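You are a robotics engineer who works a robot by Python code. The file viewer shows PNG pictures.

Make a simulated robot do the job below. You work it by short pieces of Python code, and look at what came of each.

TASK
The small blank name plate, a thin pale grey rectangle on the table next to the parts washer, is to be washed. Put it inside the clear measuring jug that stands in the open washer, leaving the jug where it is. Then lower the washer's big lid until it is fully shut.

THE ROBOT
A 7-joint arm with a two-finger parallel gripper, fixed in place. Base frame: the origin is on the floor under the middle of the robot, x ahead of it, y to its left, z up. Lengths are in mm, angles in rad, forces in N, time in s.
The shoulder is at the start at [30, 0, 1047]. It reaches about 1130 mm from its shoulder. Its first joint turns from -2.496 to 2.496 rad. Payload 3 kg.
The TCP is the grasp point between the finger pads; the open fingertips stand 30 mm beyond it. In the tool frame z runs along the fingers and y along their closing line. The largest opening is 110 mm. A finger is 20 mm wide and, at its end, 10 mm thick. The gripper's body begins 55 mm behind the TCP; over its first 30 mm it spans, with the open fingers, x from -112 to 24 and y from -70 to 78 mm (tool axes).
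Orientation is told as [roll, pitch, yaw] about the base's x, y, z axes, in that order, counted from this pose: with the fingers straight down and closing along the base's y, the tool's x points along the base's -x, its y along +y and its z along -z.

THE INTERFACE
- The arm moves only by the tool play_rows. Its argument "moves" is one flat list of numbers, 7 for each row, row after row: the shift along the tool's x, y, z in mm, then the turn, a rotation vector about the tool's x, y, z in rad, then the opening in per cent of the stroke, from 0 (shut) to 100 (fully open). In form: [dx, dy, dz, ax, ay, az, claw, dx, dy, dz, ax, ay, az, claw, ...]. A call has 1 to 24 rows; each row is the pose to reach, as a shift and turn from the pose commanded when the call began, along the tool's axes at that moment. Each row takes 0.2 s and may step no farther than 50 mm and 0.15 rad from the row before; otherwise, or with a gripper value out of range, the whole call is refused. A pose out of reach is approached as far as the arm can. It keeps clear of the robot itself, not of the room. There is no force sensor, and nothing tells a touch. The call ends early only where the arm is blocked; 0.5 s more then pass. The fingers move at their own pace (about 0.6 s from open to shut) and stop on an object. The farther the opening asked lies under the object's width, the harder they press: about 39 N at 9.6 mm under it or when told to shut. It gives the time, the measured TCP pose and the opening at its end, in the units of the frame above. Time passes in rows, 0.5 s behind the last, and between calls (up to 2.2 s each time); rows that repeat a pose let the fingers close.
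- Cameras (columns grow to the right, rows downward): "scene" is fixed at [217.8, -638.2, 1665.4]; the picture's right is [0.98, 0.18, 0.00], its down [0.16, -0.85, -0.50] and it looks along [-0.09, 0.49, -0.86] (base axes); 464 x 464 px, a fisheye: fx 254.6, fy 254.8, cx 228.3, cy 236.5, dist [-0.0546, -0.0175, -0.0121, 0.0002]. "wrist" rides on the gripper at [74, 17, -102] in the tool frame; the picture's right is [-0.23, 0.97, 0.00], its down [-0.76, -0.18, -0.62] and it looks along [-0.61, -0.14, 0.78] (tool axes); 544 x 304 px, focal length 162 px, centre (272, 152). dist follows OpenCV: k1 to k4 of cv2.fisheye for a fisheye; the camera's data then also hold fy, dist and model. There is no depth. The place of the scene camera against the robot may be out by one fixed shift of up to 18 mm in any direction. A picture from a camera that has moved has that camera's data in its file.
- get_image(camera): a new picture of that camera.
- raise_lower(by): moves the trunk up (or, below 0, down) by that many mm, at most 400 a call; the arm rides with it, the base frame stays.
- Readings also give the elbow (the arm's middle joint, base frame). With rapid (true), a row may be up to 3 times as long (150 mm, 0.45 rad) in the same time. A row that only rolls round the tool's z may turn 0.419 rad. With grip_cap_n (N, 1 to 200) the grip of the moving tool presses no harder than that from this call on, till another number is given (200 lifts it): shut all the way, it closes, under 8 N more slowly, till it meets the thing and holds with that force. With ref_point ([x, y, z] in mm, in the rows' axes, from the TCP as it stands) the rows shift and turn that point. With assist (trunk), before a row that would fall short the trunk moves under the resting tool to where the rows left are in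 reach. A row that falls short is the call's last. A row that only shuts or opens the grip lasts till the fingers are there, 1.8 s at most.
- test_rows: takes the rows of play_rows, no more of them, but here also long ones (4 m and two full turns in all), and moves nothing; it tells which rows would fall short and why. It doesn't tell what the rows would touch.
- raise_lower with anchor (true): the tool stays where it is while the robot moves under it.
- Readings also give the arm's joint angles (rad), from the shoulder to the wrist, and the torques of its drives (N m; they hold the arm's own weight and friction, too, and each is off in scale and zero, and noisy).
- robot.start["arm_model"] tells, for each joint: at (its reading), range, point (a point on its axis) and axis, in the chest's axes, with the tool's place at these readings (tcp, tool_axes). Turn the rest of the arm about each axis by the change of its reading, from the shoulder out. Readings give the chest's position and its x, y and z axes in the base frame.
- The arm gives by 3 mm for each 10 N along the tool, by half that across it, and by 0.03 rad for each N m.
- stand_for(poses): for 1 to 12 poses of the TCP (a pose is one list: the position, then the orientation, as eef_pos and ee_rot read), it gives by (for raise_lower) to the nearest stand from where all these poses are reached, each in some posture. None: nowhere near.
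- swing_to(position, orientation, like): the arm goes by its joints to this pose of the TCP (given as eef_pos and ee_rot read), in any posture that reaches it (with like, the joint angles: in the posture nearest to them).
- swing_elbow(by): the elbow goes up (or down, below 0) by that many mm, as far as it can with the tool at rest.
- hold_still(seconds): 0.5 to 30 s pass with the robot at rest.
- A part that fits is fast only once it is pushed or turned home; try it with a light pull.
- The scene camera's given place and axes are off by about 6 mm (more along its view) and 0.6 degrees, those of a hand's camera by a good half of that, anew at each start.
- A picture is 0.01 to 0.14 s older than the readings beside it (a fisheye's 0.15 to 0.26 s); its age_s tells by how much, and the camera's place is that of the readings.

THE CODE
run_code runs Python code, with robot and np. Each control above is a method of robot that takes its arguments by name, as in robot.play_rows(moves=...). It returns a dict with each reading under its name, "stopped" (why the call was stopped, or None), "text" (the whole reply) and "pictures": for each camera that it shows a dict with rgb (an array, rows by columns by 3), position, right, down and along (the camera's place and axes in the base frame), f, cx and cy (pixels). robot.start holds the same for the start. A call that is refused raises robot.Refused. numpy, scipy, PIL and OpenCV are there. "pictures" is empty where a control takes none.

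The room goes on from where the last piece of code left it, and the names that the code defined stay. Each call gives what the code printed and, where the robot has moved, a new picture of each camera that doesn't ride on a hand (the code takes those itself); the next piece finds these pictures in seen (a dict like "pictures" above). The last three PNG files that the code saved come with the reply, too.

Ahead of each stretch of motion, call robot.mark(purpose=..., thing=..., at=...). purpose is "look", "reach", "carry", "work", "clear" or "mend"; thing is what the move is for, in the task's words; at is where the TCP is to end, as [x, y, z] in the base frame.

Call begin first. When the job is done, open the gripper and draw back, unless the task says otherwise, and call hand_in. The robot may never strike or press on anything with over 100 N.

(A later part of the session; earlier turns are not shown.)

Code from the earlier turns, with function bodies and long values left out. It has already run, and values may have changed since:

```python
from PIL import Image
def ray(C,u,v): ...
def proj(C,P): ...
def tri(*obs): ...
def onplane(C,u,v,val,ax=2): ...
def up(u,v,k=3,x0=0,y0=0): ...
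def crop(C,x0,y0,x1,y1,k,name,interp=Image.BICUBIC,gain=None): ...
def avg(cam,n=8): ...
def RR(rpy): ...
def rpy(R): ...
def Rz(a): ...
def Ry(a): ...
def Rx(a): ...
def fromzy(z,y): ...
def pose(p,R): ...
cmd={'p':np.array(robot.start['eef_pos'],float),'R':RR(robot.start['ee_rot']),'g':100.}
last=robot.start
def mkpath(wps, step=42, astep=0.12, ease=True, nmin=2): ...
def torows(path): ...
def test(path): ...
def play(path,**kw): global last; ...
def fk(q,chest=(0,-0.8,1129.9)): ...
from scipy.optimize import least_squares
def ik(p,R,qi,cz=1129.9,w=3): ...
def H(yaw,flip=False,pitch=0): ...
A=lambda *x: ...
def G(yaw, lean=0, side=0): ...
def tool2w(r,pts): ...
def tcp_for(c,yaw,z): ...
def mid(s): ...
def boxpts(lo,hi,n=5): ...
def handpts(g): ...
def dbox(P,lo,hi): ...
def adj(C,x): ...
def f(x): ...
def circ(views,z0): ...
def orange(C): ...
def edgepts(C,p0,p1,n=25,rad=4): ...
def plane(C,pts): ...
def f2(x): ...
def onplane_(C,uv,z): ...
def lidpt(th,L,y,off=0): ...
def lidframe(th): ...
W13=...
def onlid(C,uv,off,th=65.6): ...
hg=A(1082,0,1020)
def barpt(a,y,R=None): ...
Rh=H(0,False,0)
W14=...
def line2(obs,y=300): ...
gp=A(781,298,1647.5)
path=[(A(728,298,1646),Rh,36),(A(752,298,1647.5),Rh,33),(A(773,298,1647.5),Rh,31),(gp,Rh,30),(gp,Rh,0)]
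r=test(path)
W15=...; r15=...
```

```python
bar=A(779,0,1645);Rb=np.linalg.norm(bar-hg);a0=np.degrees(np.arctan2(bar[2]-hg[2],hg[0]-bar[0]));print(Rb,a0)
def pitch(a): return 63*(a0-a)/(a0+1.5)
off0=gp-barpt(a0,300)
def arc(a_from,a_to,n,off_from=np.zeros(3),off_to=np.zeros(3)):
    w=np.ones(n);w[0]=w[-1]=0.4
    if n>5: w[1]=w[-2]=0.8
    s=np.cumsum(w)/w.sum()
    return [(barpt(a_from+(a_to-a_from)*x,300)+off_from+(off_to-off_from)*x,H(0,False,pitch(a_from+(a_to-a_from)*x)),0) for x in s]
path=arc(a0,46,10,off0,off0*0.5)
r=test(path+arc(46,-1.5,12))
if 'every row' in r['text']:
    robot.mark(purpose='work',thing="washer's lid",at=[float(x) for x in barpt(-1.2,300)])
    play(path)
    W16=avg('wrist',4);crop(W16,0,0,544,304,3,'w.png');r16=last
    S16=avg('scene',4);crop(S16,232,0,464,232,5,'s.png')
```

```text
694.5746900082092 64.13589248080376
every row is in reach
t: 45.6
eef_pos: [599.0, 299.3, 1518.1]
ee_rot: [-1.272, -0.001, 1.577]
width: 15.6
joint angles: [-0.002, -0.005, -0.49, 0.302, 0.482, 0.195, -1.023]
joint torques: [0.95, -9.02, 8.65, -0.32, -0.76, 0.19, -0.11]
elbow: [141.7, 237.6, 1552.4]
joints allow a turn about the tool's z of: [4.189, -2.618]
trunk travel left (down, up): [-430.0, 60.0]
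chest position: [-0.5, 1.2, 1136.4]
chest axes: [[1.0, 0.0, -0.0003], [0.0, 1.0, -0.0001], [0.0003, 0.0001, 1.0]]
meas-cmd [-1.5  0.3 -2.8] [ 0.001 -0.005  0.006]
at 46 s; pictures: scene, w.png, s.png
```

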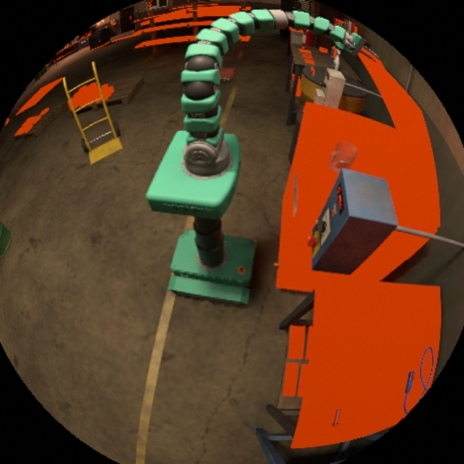

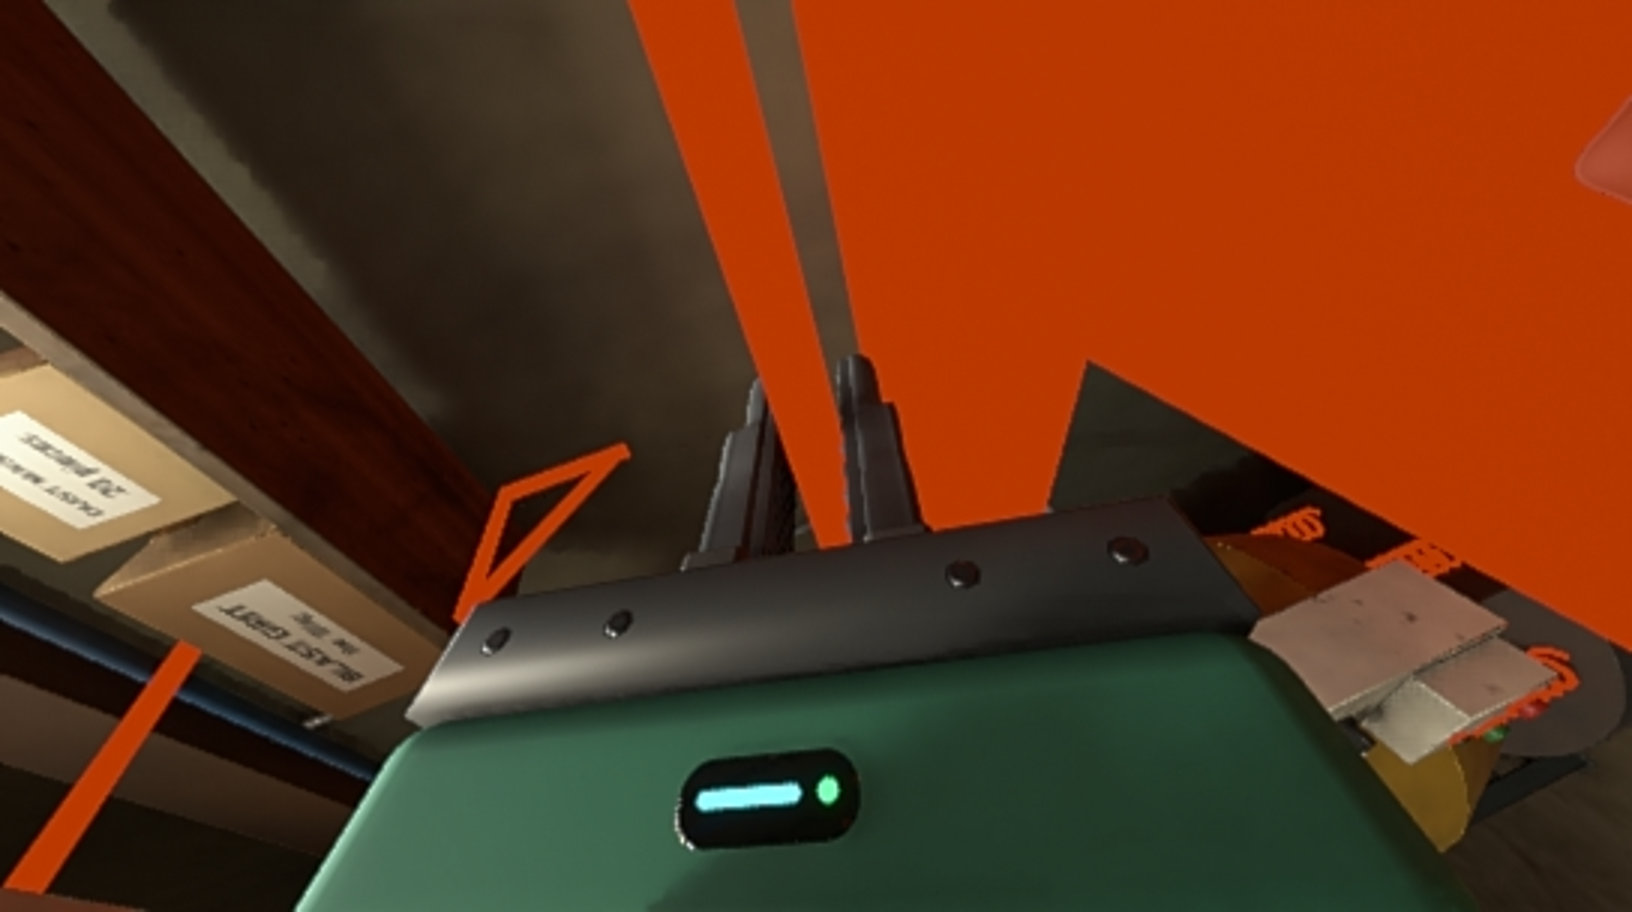

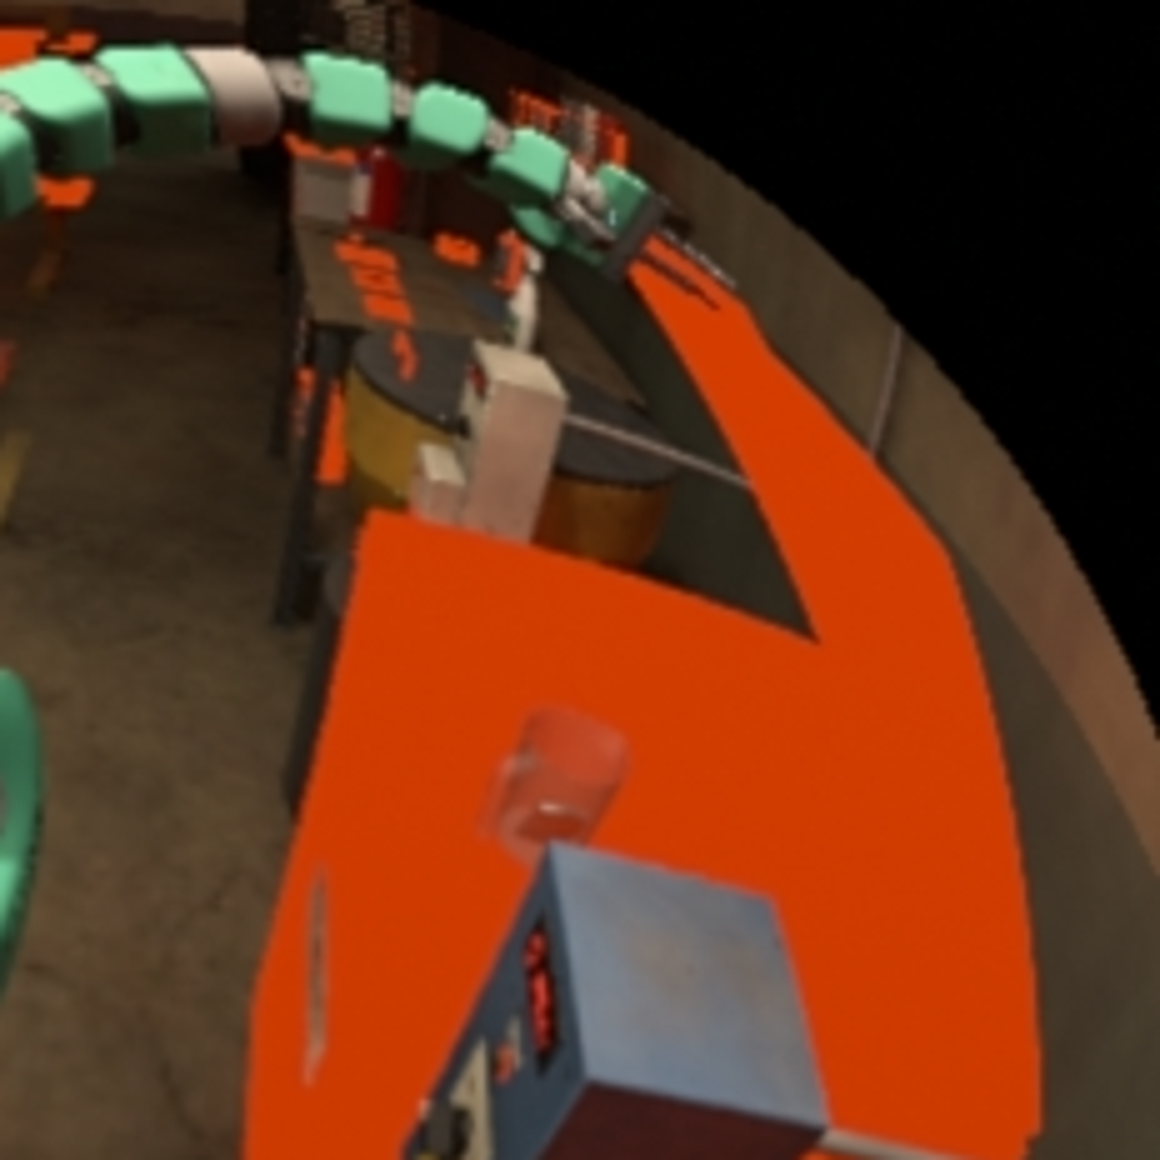

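```python
def barfit(C,r,e1,e2,rad=8.0):
    pl=[plane(C,edgepts(C,up(*a),up(*b),rad=4)) for a,b in (e1,e2)]
    R=RR(r['ee_rot']);p=np.array(r['eef_pos']);N=[];b=[]
    for (n,c,_),s in zip(pl,(1,-1)):
        if n@R[:,1]<0: n,c=-n,-c
        N.append(n[[0,2]]);b.append(c+s*rad-n[1]*300)
    xz=np.linalg.solve(np.array(N),np.array(b));P_=A(xz[0],300,xz[1])
    return P_.round(1),(R.T@(P_-p)).round(1)
print(barfit(W15,r15,((624,5),(752,360)),((736,5),(826,340))))
print(barfit(W16,r16,((630,5),(755,360)),((738,5),(826,340))))
print(plane(W16,edgepts(W16,up(1087,362),up(1049,505))))
print([onplane(W16,*up(*p),684,1) for p in [(1087,360),(1049,505)]])
```

```text
(array([ 775.7,  300. , 1647.2]), array([ 1.1, -2.4, -2.4]))
(array([ 602.2,  300. , 1518.4]), array([-0.7, -1.3,  2.9]))
(array([-0.72226042,  0.11155755, -0.68256487]), np.float64(-1378.4245306719374), np.float64(0.09307070433696107))
[array([1073.1,  684. ,  995.6]), array([ 839.5,  684. , 1239.8])]
at 46 s; pictures: none, as the robot has not moved
```

```python
hg=A(1090,0,1025);bnow=A(602.2,0,1518.4);Rb=np.linalg.norm(bnow-hg);a1=np.degrees(np.arctan2(bnow[2]-hg[2],hg[0]-bnow[0]));print(Rb,a1)
ph_now=63*(a0-46)/(a0+1.5)
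def pitch(a): return ph_now+(63-ph_now)*(a1-a)/(a1+1.5)
offn=cmd['p']-barpt(a1,300);print(offn)
path=arc(a1,24,11,offn,np.zeros(3))
r=test(path+arc(24,-1.5,10))
if 'every row' in r['text']:
    play(path)
    W17=avg('wrist',4);crop(W17,0,0,544,304,3,'w.png');r17=last
    S17=avg('scene',4);crop(S17,232,0,464,232,5,'s.png')
```

```text
693.8244734801448 45.327000490790965
[-1.69212232 -1.          2.48521883]
every row is in reach
t: 48.1
eef_pos: [451.7, 301.0, 1307.0]
ee_rot: [-0.913, -0.001, 1.574]
width: 15.6
joint angles: [-0.648, -0.012, -0.515, 0.501, 0.63, 0.176, -1.028]
joint torques: [-1.12, -9.99, 3.7, -7.6, -0.06, -1.96, -0.05]
elbow: [41.7, 245.8, 1511.5]
joints allow a turn about the tool's z of: [4.189, -3.142]
trunk travel left (down, up): [-430.0, 60.0]
chest position: [-0.8, 1.3, 1133.5]
chest axes: [[1.0, 0.0, -0.0001], [0.0, 1.0, 0.0002], [0.0001, -0.0002, 1.0]]
meas-cmd [-4.5  1.  -0.2] [ 0.001 -0.008  0.003]
at 48 s; pictures: scene, w.png, s.png
```

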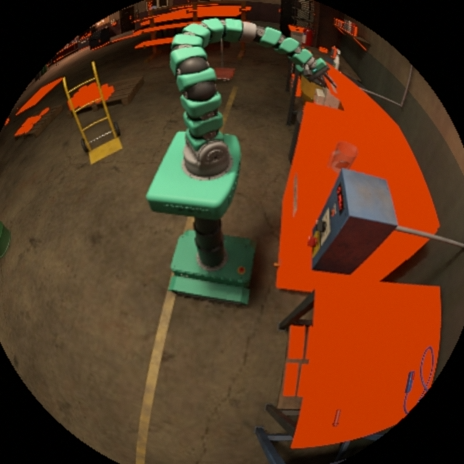

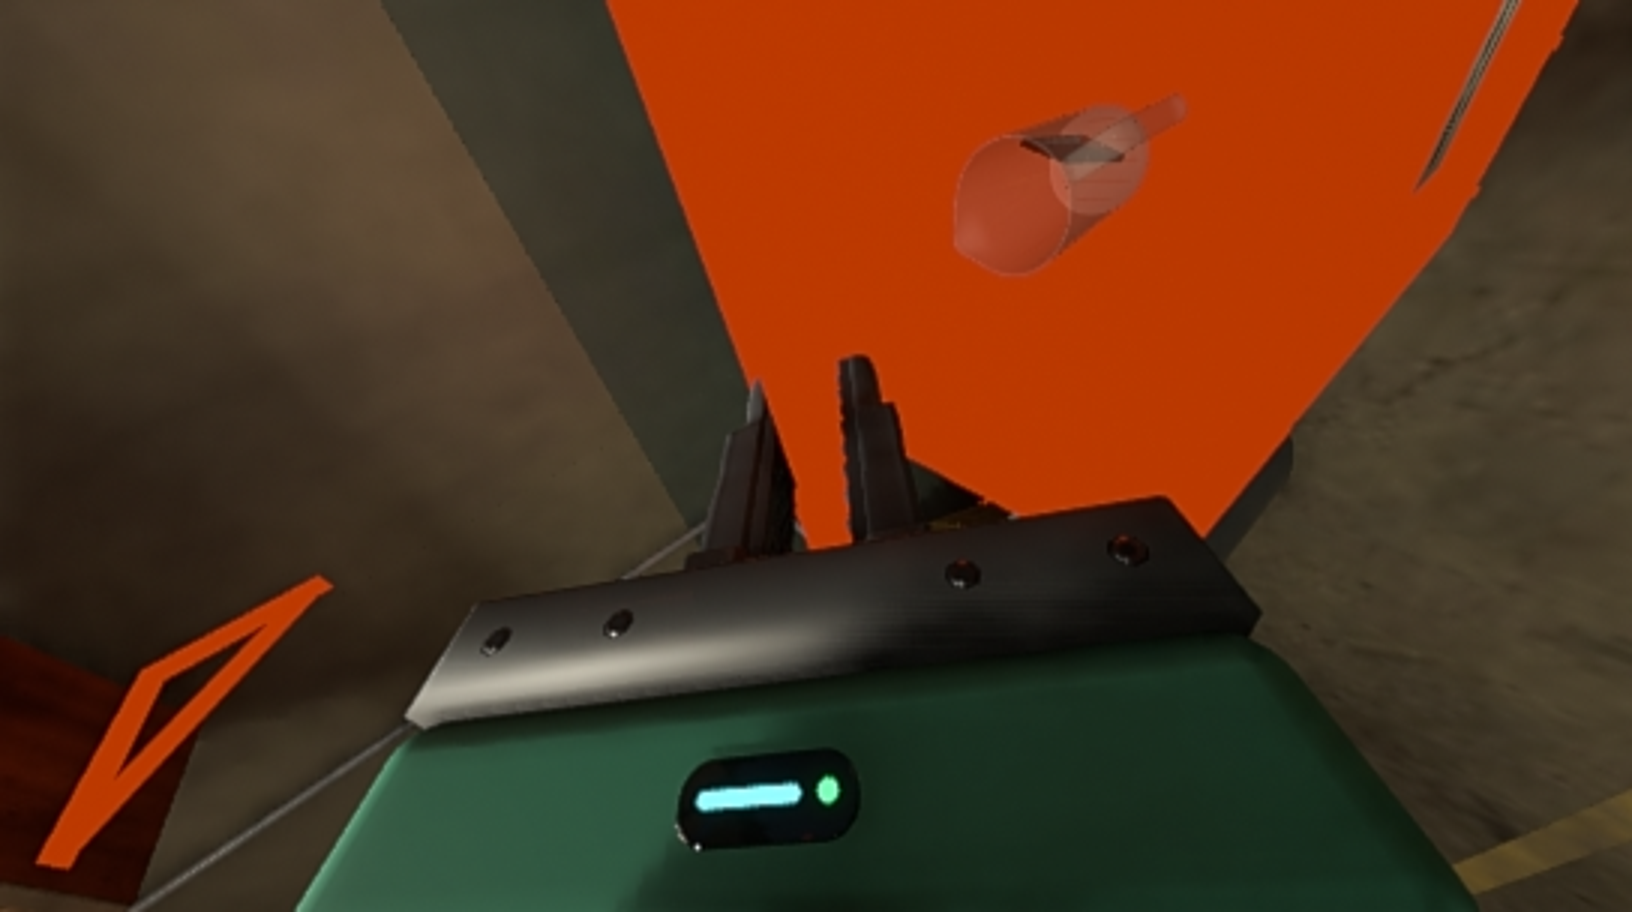

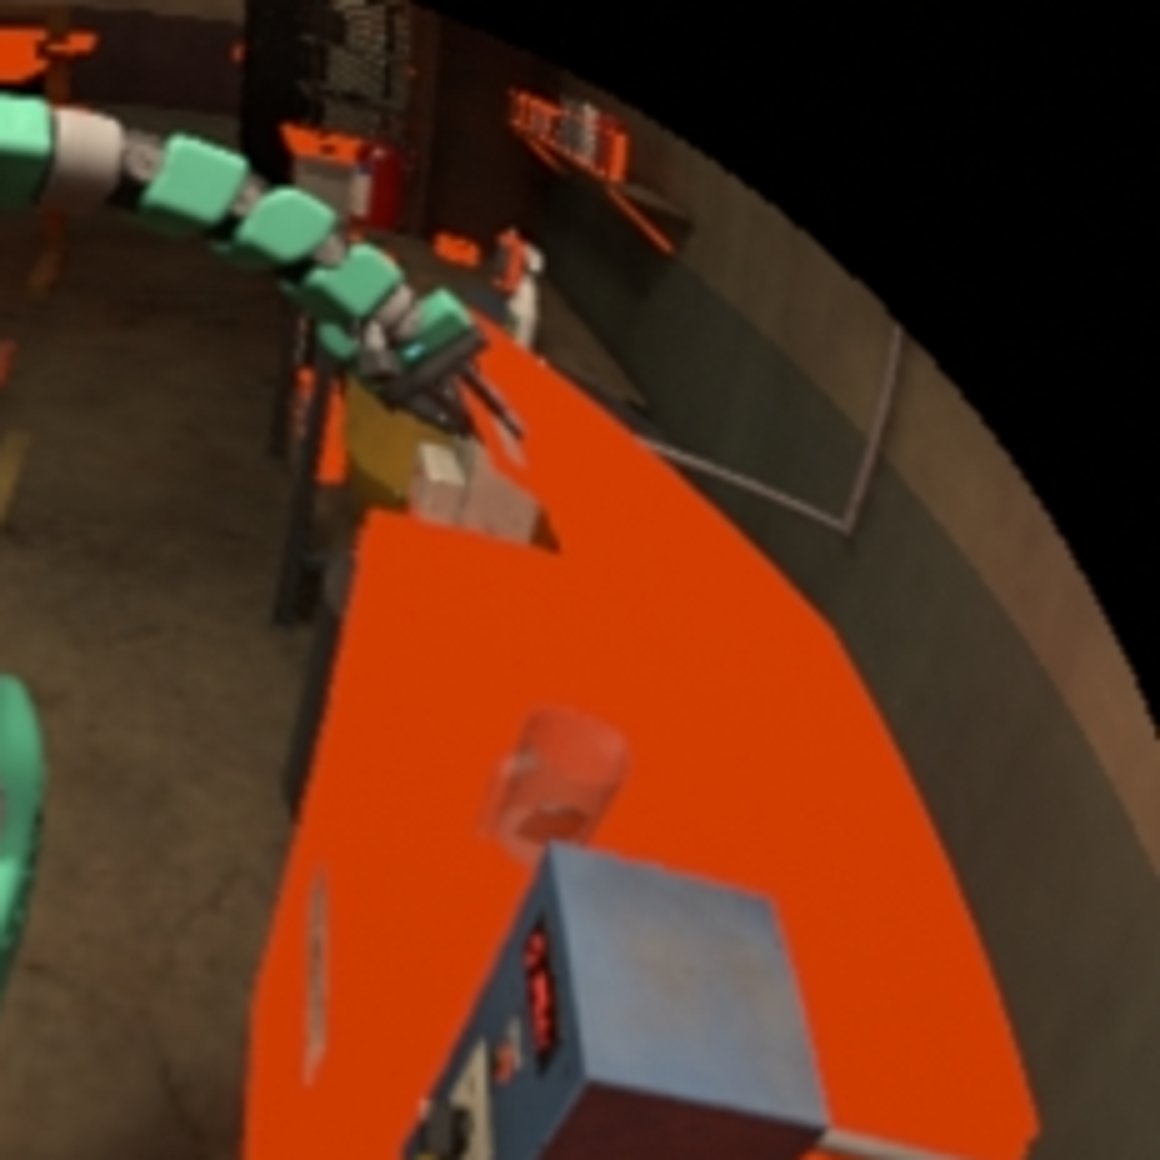

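```python
def barfit1(C,r,e1,ytool=-1.8,rad=8.0):
    n,c,_=plane(C,edgepts(C,up(*e1[0]),up(*e1[1]),rad=4))
    R=RR(r['ee_rot']);p=np.array(r['eef_pos'])
    if n@R[:,1]<0: n,c=-n,-c
    p0=p+R[:,1]*ytool;t=(c+rad-n@p0)/(n@R[:,2]);return (p0+t*R[:,2]).round(1),round(t,1)
B=[barfit1(W15,r15,((624,5),(752,360))),barfit1(W16,r16,((630,5),(755,360))),barfit1(W17,r17,((609,5),(745,370)))]
print(B)
Bp=np.array([b[0][[0,2]] for b in B])
def fh(x): return np.r_[(np.linalg.norm(Bp-x[:2],axis=1)-x[2])/2,(x[0]-1080)/15,(x[1]-1010)/15]
s=least_squares(fh,[1082,1020,695]);print(s.x,s.fun)
print('front rim',[onplane(W17,*up(*p),994) for p in [(1210,535),(1290,430),(1453,230)]])
print('label',[onplane(W17,*up(*p),442,0) for p in [(1417,190),(1510,2)]])
print('rim L',[onplane(W17,*up(*p),994) for p in [(912,460),(1008,513)]])
crop(W17,200,0,320,190,7,'w.png');crop(S17,295,50,355,115,16,'s.png')
```

```text
[(array([ 773.4,  301.1, 1646.6]), np.float64(-4.6)), (array([ 604.3,  299.3, 1518.3]), np.float64(5.0)), (array([ 449.3,  301. , 1311.1]), np.float64(-4.4))]
[1096.123852   1008.47329734  712.53260056] [ 1.27963149 -2.07215573  0.79252424  1.07492347 -0.10178018]
front rim [array([423.1, 591.1, 994. ]), array([405.5, 474.7, 994. ]), array([383.4, 349.2, 994. ])]
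label [array([442. , 442.8, 617.8]), array([442. , 310.7, 608. ])]
rim L [array([770.2, 689.5, 994. ]), array([611.1, 692.7, 994. ])]
at 48 s; pictures: w.png, s.png
```

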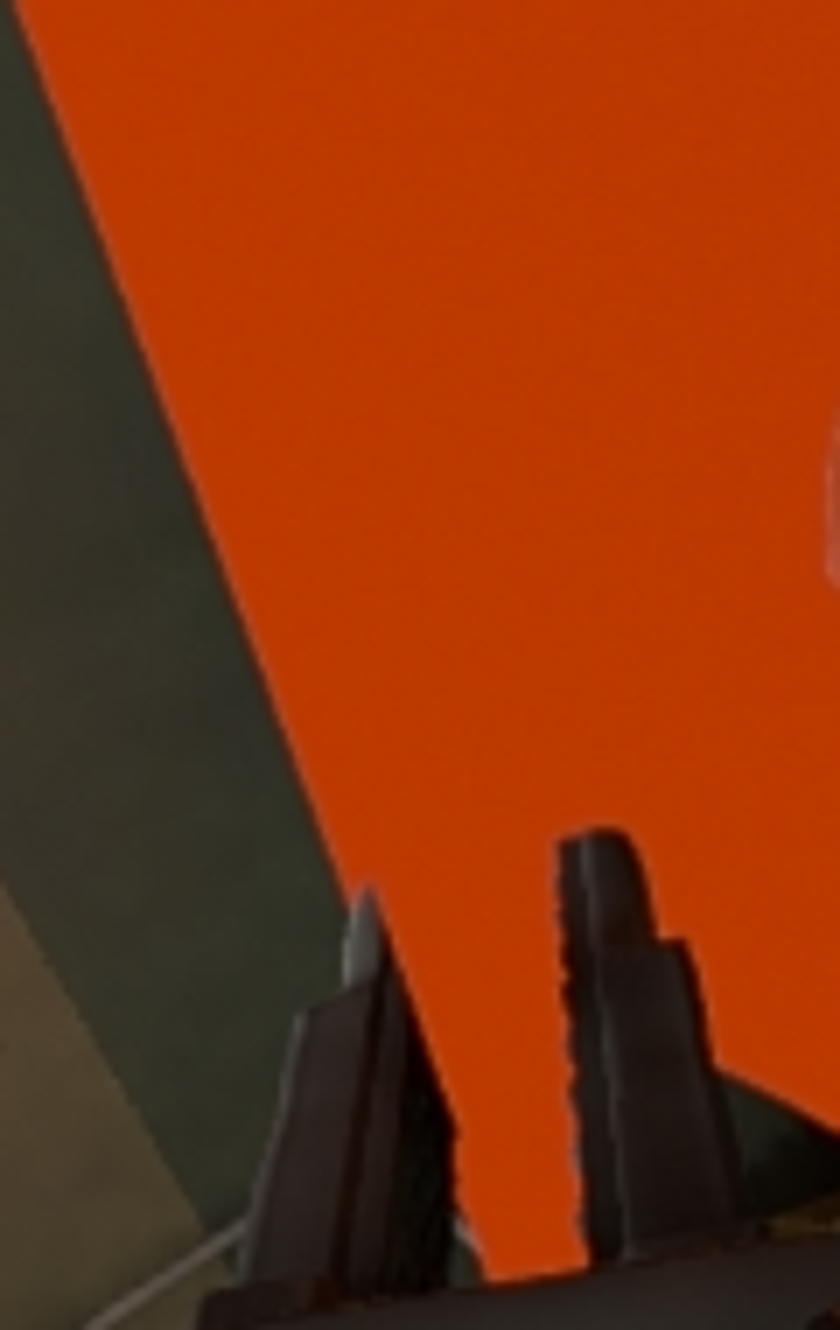

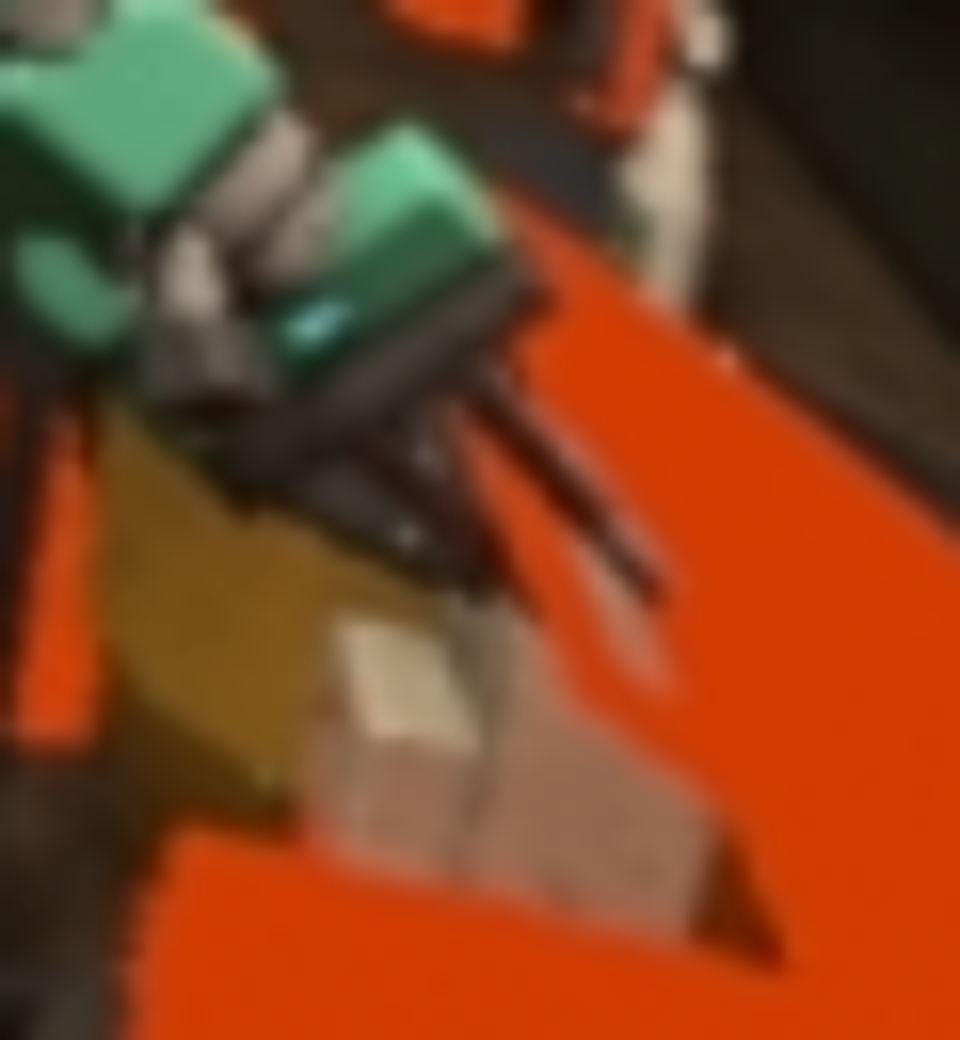

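```python
seg=((762,392),(792,474))
rows=[]
for C in (W15,W16,W17):
    e=edgepts(C,up(*seg[0]),up(*seg[1]),rad=3);k=np.polyfit(e[:,1],e[:,0],1);print(np.polyval(k,144).round(2),k[0].round(3))
    rows.append(C['rgb'][110:190,235:315])
Image.fromarray(np.hstack(rows)).resize((240*6,480),Image.BICUBIC).save('w.png')
def bart(C,r,ytool=-1.8,rad=8.0):
    e=edgepts(C,up(*seg[0]),up(*seg[1]),rad=3).mean(0);o,d=ray(C,*e);n=np.cross(d,A(0,1,0));n/=np.linalg.norm(n);c=n@o
    R=RR(r['ee_rot']);p=np.array(r['eef_pos'])
    if n@R[:,1]<0: n,c=-n,-c
    p0=p+R[:,1]*ytool;t=(c+rad-n@p0)/(n@R[:,2]);return (p0+t*R[:,2]).round(1),round(t,1)
B=[bart(W15,r15),bart(W16,r16),bart(W17,r17)];print(B)
Bp=np.array([b[0][[0,2]] for b in B])
s=least_squares(fh,[1082,1020,695]);print(s.x,s.fun)
```

```text
257.94 0.354
259.08 0.35
258.71 0.353
[(array([ 773.5,  301.1, 1646.6]), np.float64(-4.5)), (array([ 603.7,  299.3, 1518.5]), np.float64(4.4)), (array([ 457.3,  301. , 1304.9]), np.float64(5.7))]
[1099.10210992 1025.25463211  700.21653708] [ 0.63622542 -0.56776893 -0.06845649  1.27347399  1.01697547]
at 48 s; pictures: w.png
```

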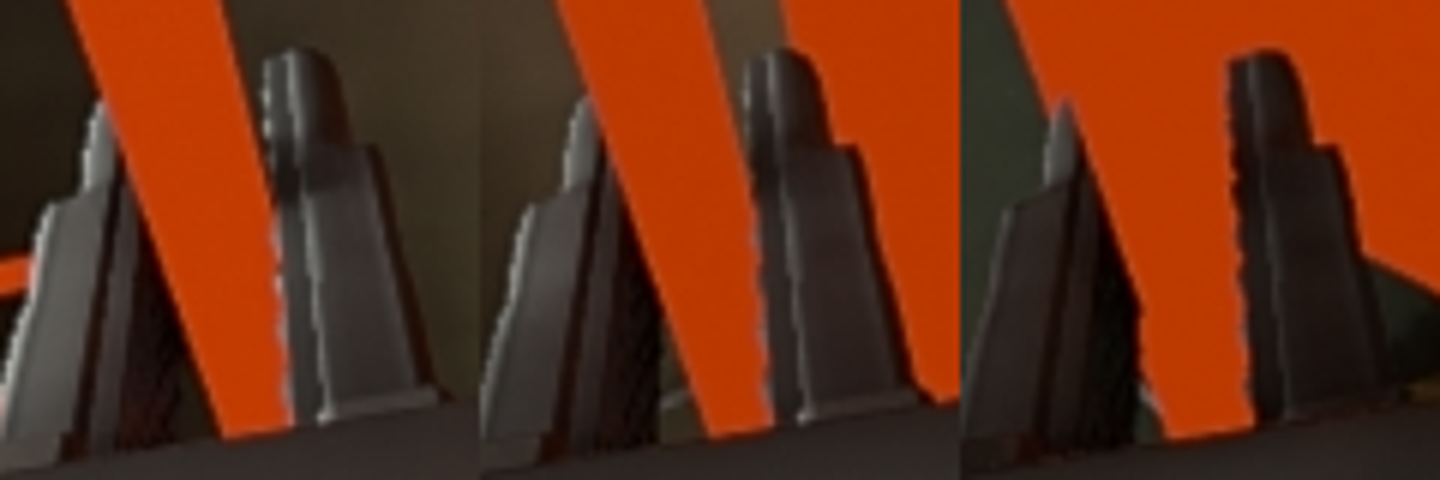

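```python
hg=A(1086,0,1023);Rb=691.5
a2=np.degrees(np.arctan2(cmd['p'][2]-hg[2],hg[0]-cmd['p'][0]));offn=cmd['p']-barpt(a2,300);print(a2,offn)
path=arc(a2,0.3,13,offn,A(1,0,0))
print(path[-1][0])
r=test(path+[(barpt(-2,300),H(0,False,63),0)])
if 'every row' in r['text']:
    play(path)
    W18=avg('wrist',4);crop(W18,0,0,544,304,3,'w.png');r18=last
    S18=avg('scene',4);crop(S18,232,60,464,292,5,'s.png')
```

```text
24.286403432390017 [ 0.46267989  0.         -0.20877581]
[ 395.50947891  300.         1026.62066899]
every row is in reach
t: 51.1
eef_pos: [392.9, 301.3, 1025.1]
ee_rot: [-0.502, 0.003, 1.572]
width: 15.6
joint angles: [-0.869, 0.15, -0.281, 0.593, 0.653, 0.019, -1.031]
joint torques: [-1.08, -11.44, 1.52, 2.81, 0.15, 2.32, 0.06]
elbow: [152.5, 294.8, 1436.9]
joints allow a turn about the tool's z of: [4.712, -3.84]
trunk travel left (down, up): [-430.0, 60.0]
chest position: [1.3, 0.7, 1134.1]
chest axes: [[1.0, 0.0, -0.0008], [0.0, 1.0, -0.0001], [0.0008, 0.0001, 1.0]]
meas-cmd [-2.6  1.3 -1.5] [-0.003 -0.     0.001]
at 51 s; pictures: scene, w.png, s.png
```

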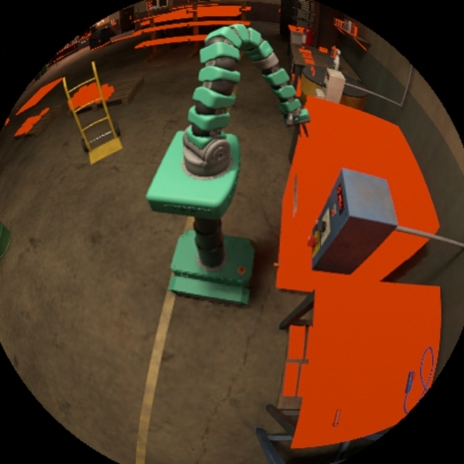

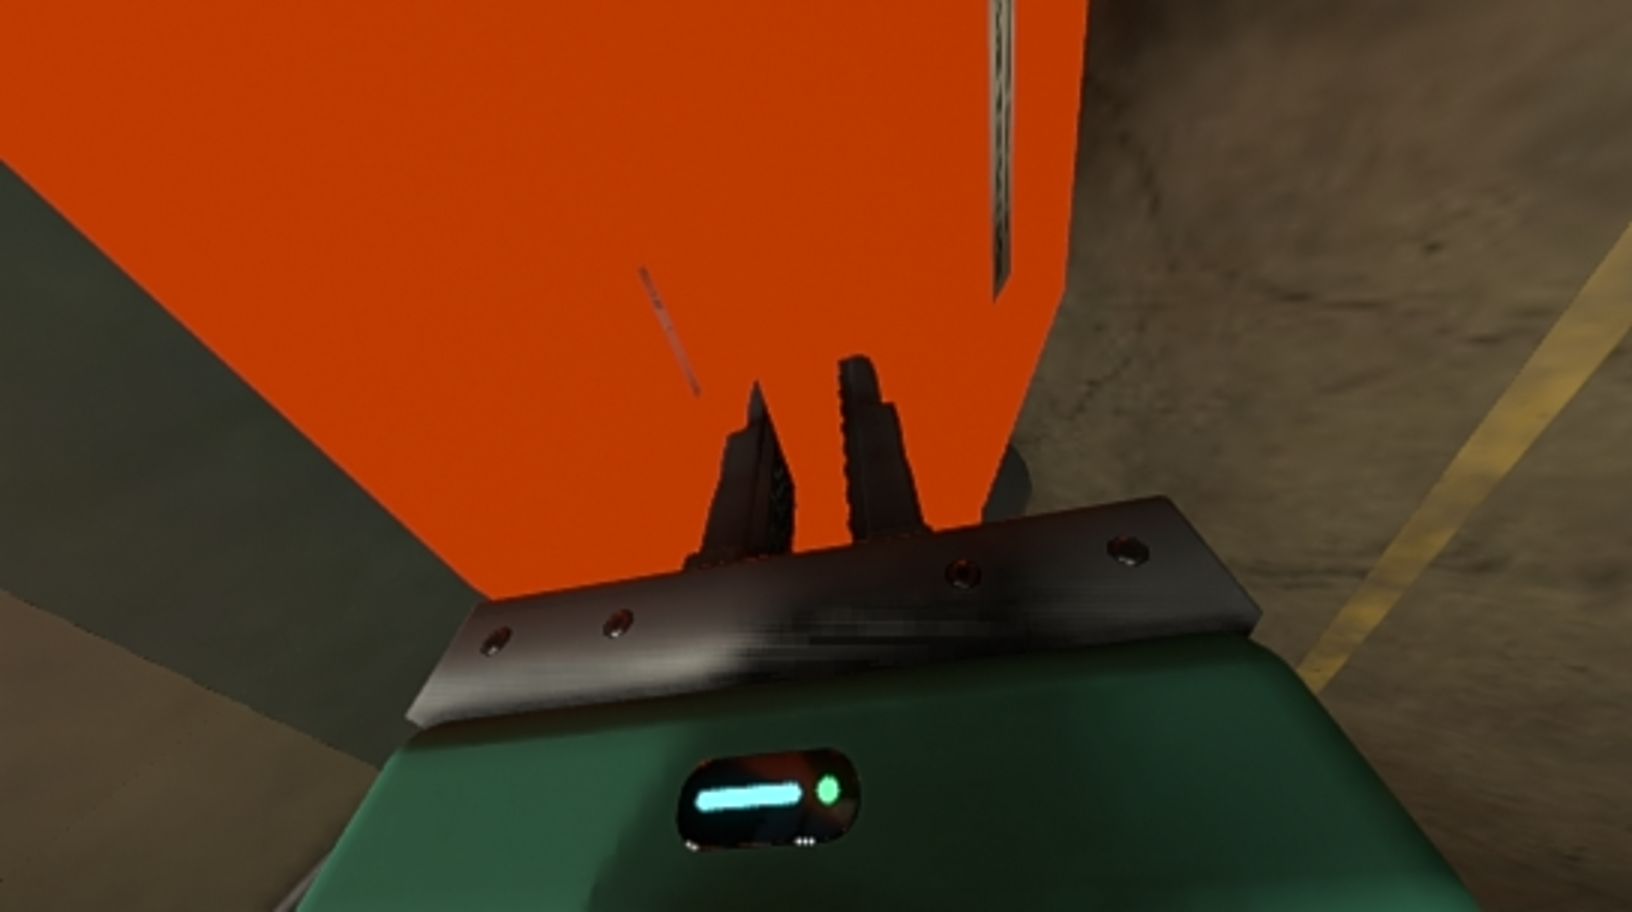

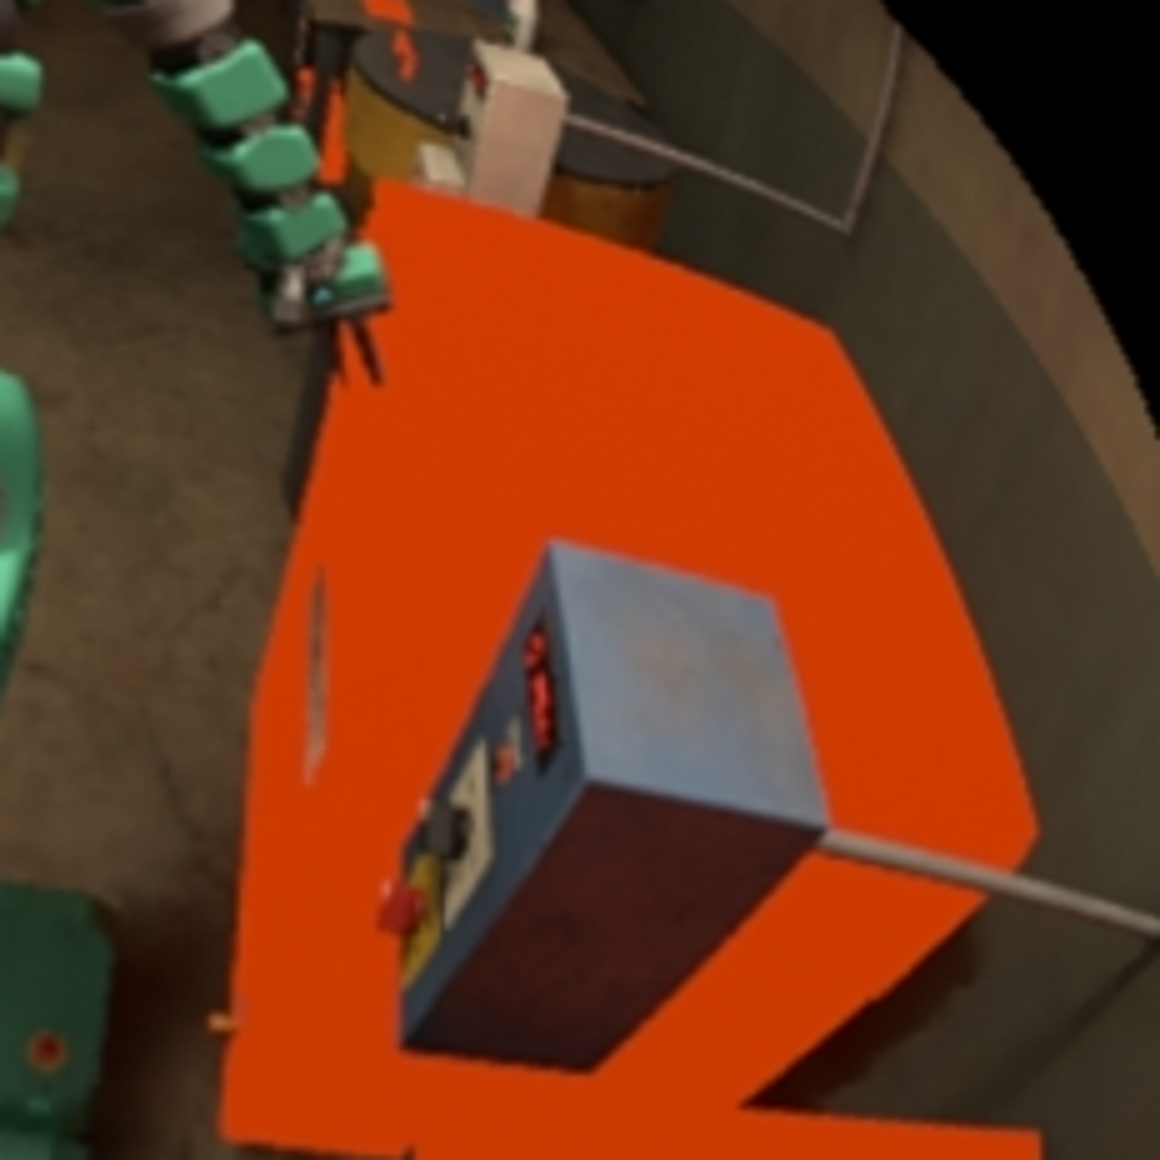

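```python
Re=H(0,False,63)
path=[(A(395.5,300,z),Re if z<1015 else H(0,False,62.2),0) for z in (1020,1013,1008,1005)]
r=test(path)
if 'every row' in r['text']:
    play(path)
    W19=avg('wrist',4);crop(W19,0,0,544,304,3,'w.png');r19=last
    S19=avg('scene',4);crop(S19,280,80,340,150,14,'s.png')
```

```text
every row is in reach
t: 52.1
eef_pos: [392.7, 301.1, 1009.8]
ee_rot: [-0.477, 0.005, 1.568]
width: 15.6
joint angles: [-0.852, 0.161, -0.265, 0.59, 0.635, 0.017, -1.038]
joint torques: [-2.22, 32.18, 5.62, 23.22, 0.09, 15.67, -0.14]
elbow: [168.7, 300.9, 1430.7]
joints allow a turn about the tool's z of: [6.283, -4.363]
trunk travel left (down, up): [-430.0, 60.0]
chest position: [0.2, -0.6, 1136.0]
chest axes: [[1.0, 0.0, 0.0], [0.0, 1.0, 0.0004], [0.0, -0.0004, 1.0]]
meas-cmd [-2.8  1.1  4.8] [-0.005 -0.006 -0.003]
at 52 s; pictures: scene, w.png, s.png
```

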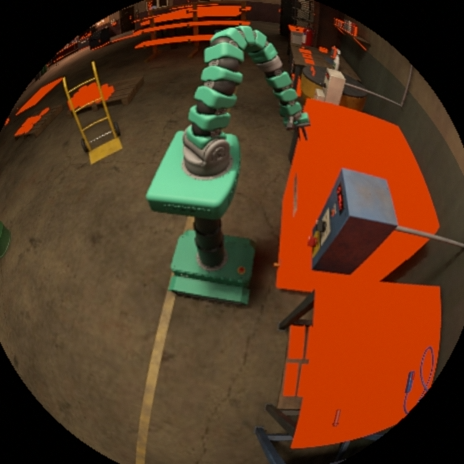

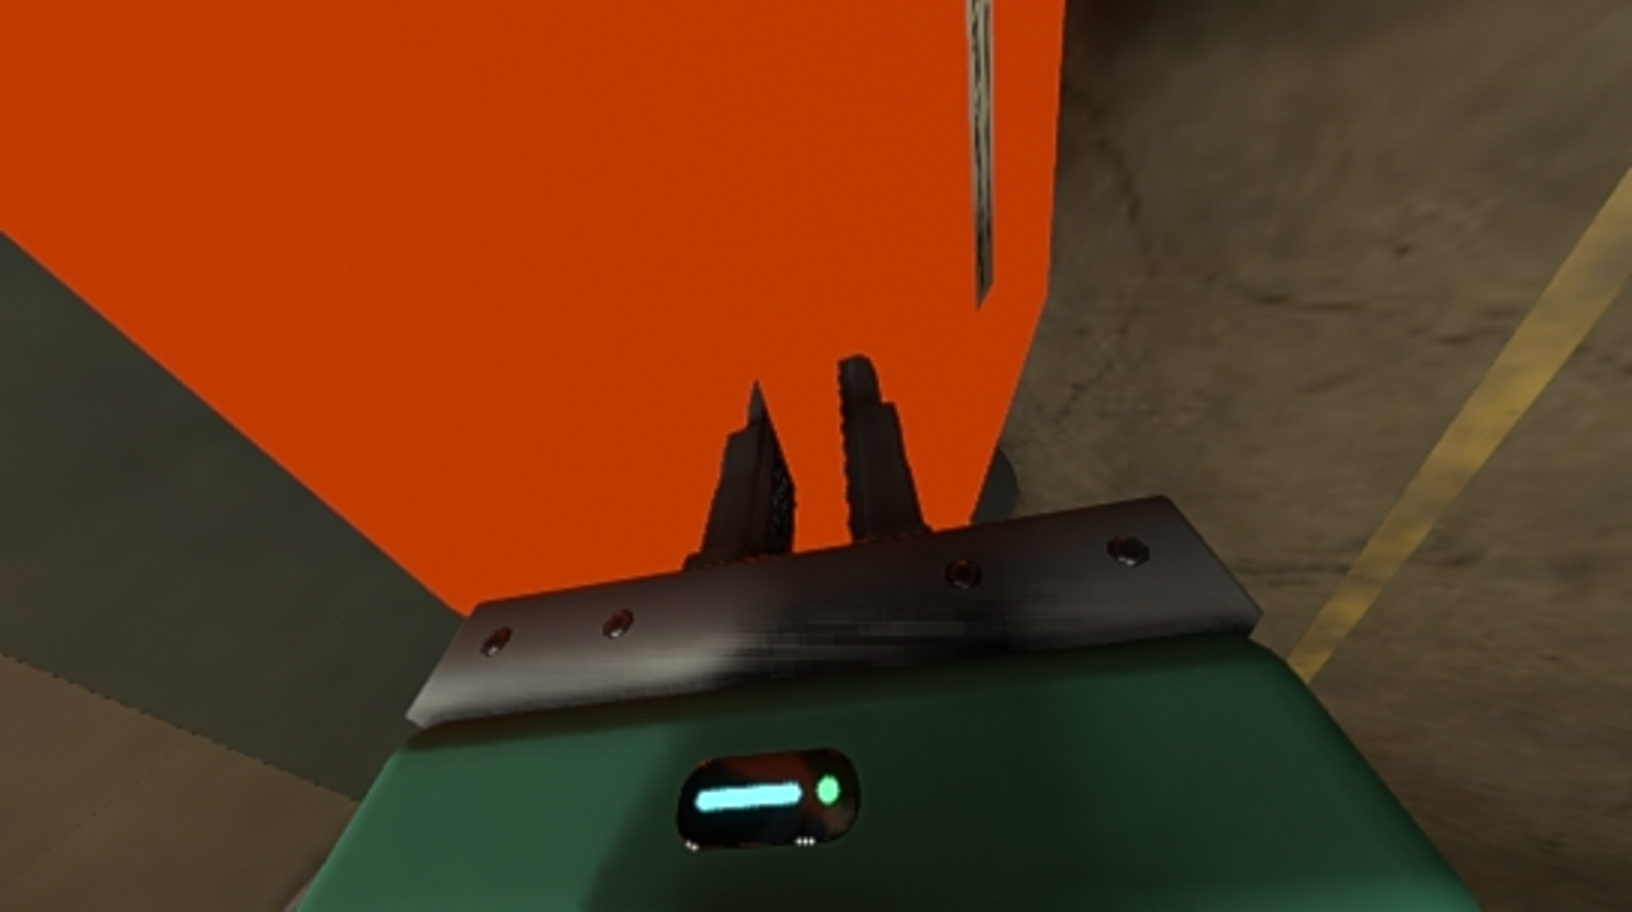

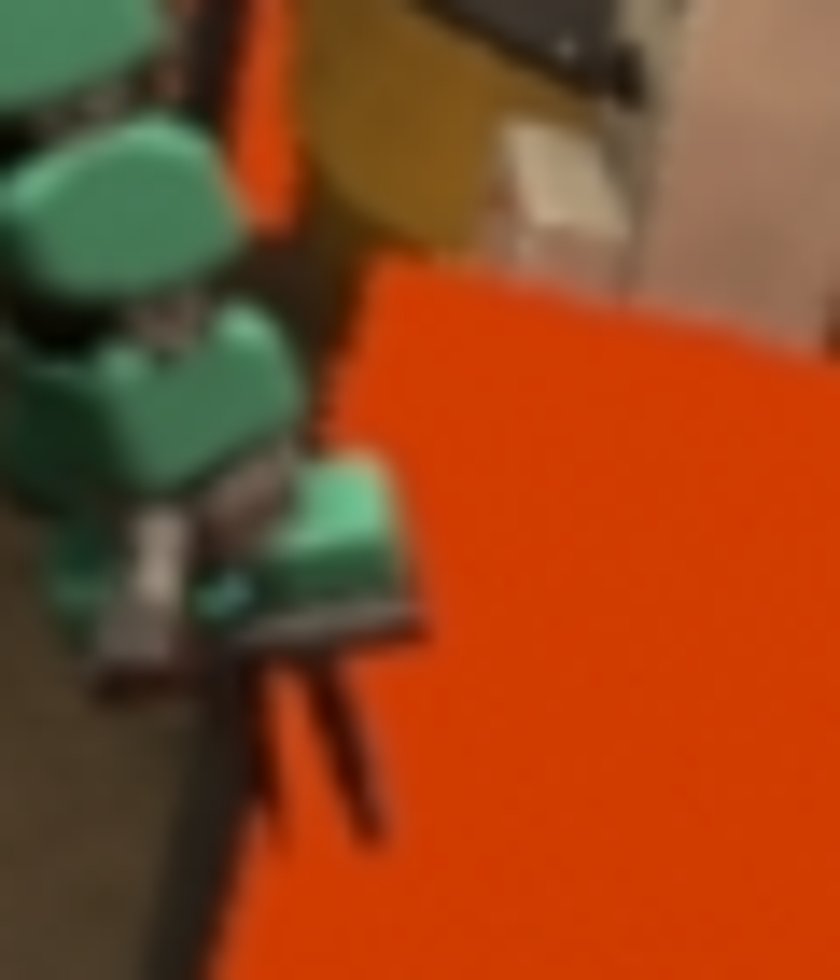

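```python
p0=A(393.5,300.5,1010.5);z=Re[:,2]
path=[(p0,Re,0),(p0,Re,28),(p0-z*12,Re,28),(p0-z*38,Re,28),(p0-z*72,Re,45),(p0-z*105+A(5,0,8),H(0,False,64),75),(p0-z*130+A(12,0,20),H(0,False,66),100),(p0-z*138+A(15,0,25),H(0,False,67),100)]
r=test(path)
if 'every row' in r['text']:
    robot.mark(purpose='clear',thing="washer's lid",at=[float(x) for x in path[-1][0]])
    play(path)
    W20=avg('wrist',4);crop(W20,0,0,544,304,3,'w.png');r20=last
    S20=avg('scene',4);crop(S20,232,60,464,292,5,'s.png')
```

```text
every row is in reach
t: 54.4
eef_pos: [343.2, 299.3, 1157.6]
ee_rot: [-0.403, 0.002, 1.574]
width: 110.1
joint angles: [-0.846, 0.031, -0.37, 0.557, 0.689, 0.215, -1.086]
joint torques: [-0.12, -12.58, 1.74, -2.66, -0.18, -0.52, -0.08]
elbow: [65.2, 242.2, 1519.2]
joints allow a turn about the tool's z of: [4.363, -3.142]
trunk travel left (down, up): [-430.0, 60.0]
chest position: [-0.2, -0.4, 1135.8]
chest axes: [[1.0, 0.0, -0.0002], [0.0, 1.0, -0.0002], [0.0002, 0.0002, 1.0]]
meas-cmd [-2.6 -1.2 -0.9] [-0.002 -0.002  0.003]
at 54 s; pictures: scene, w.png, s.png
```

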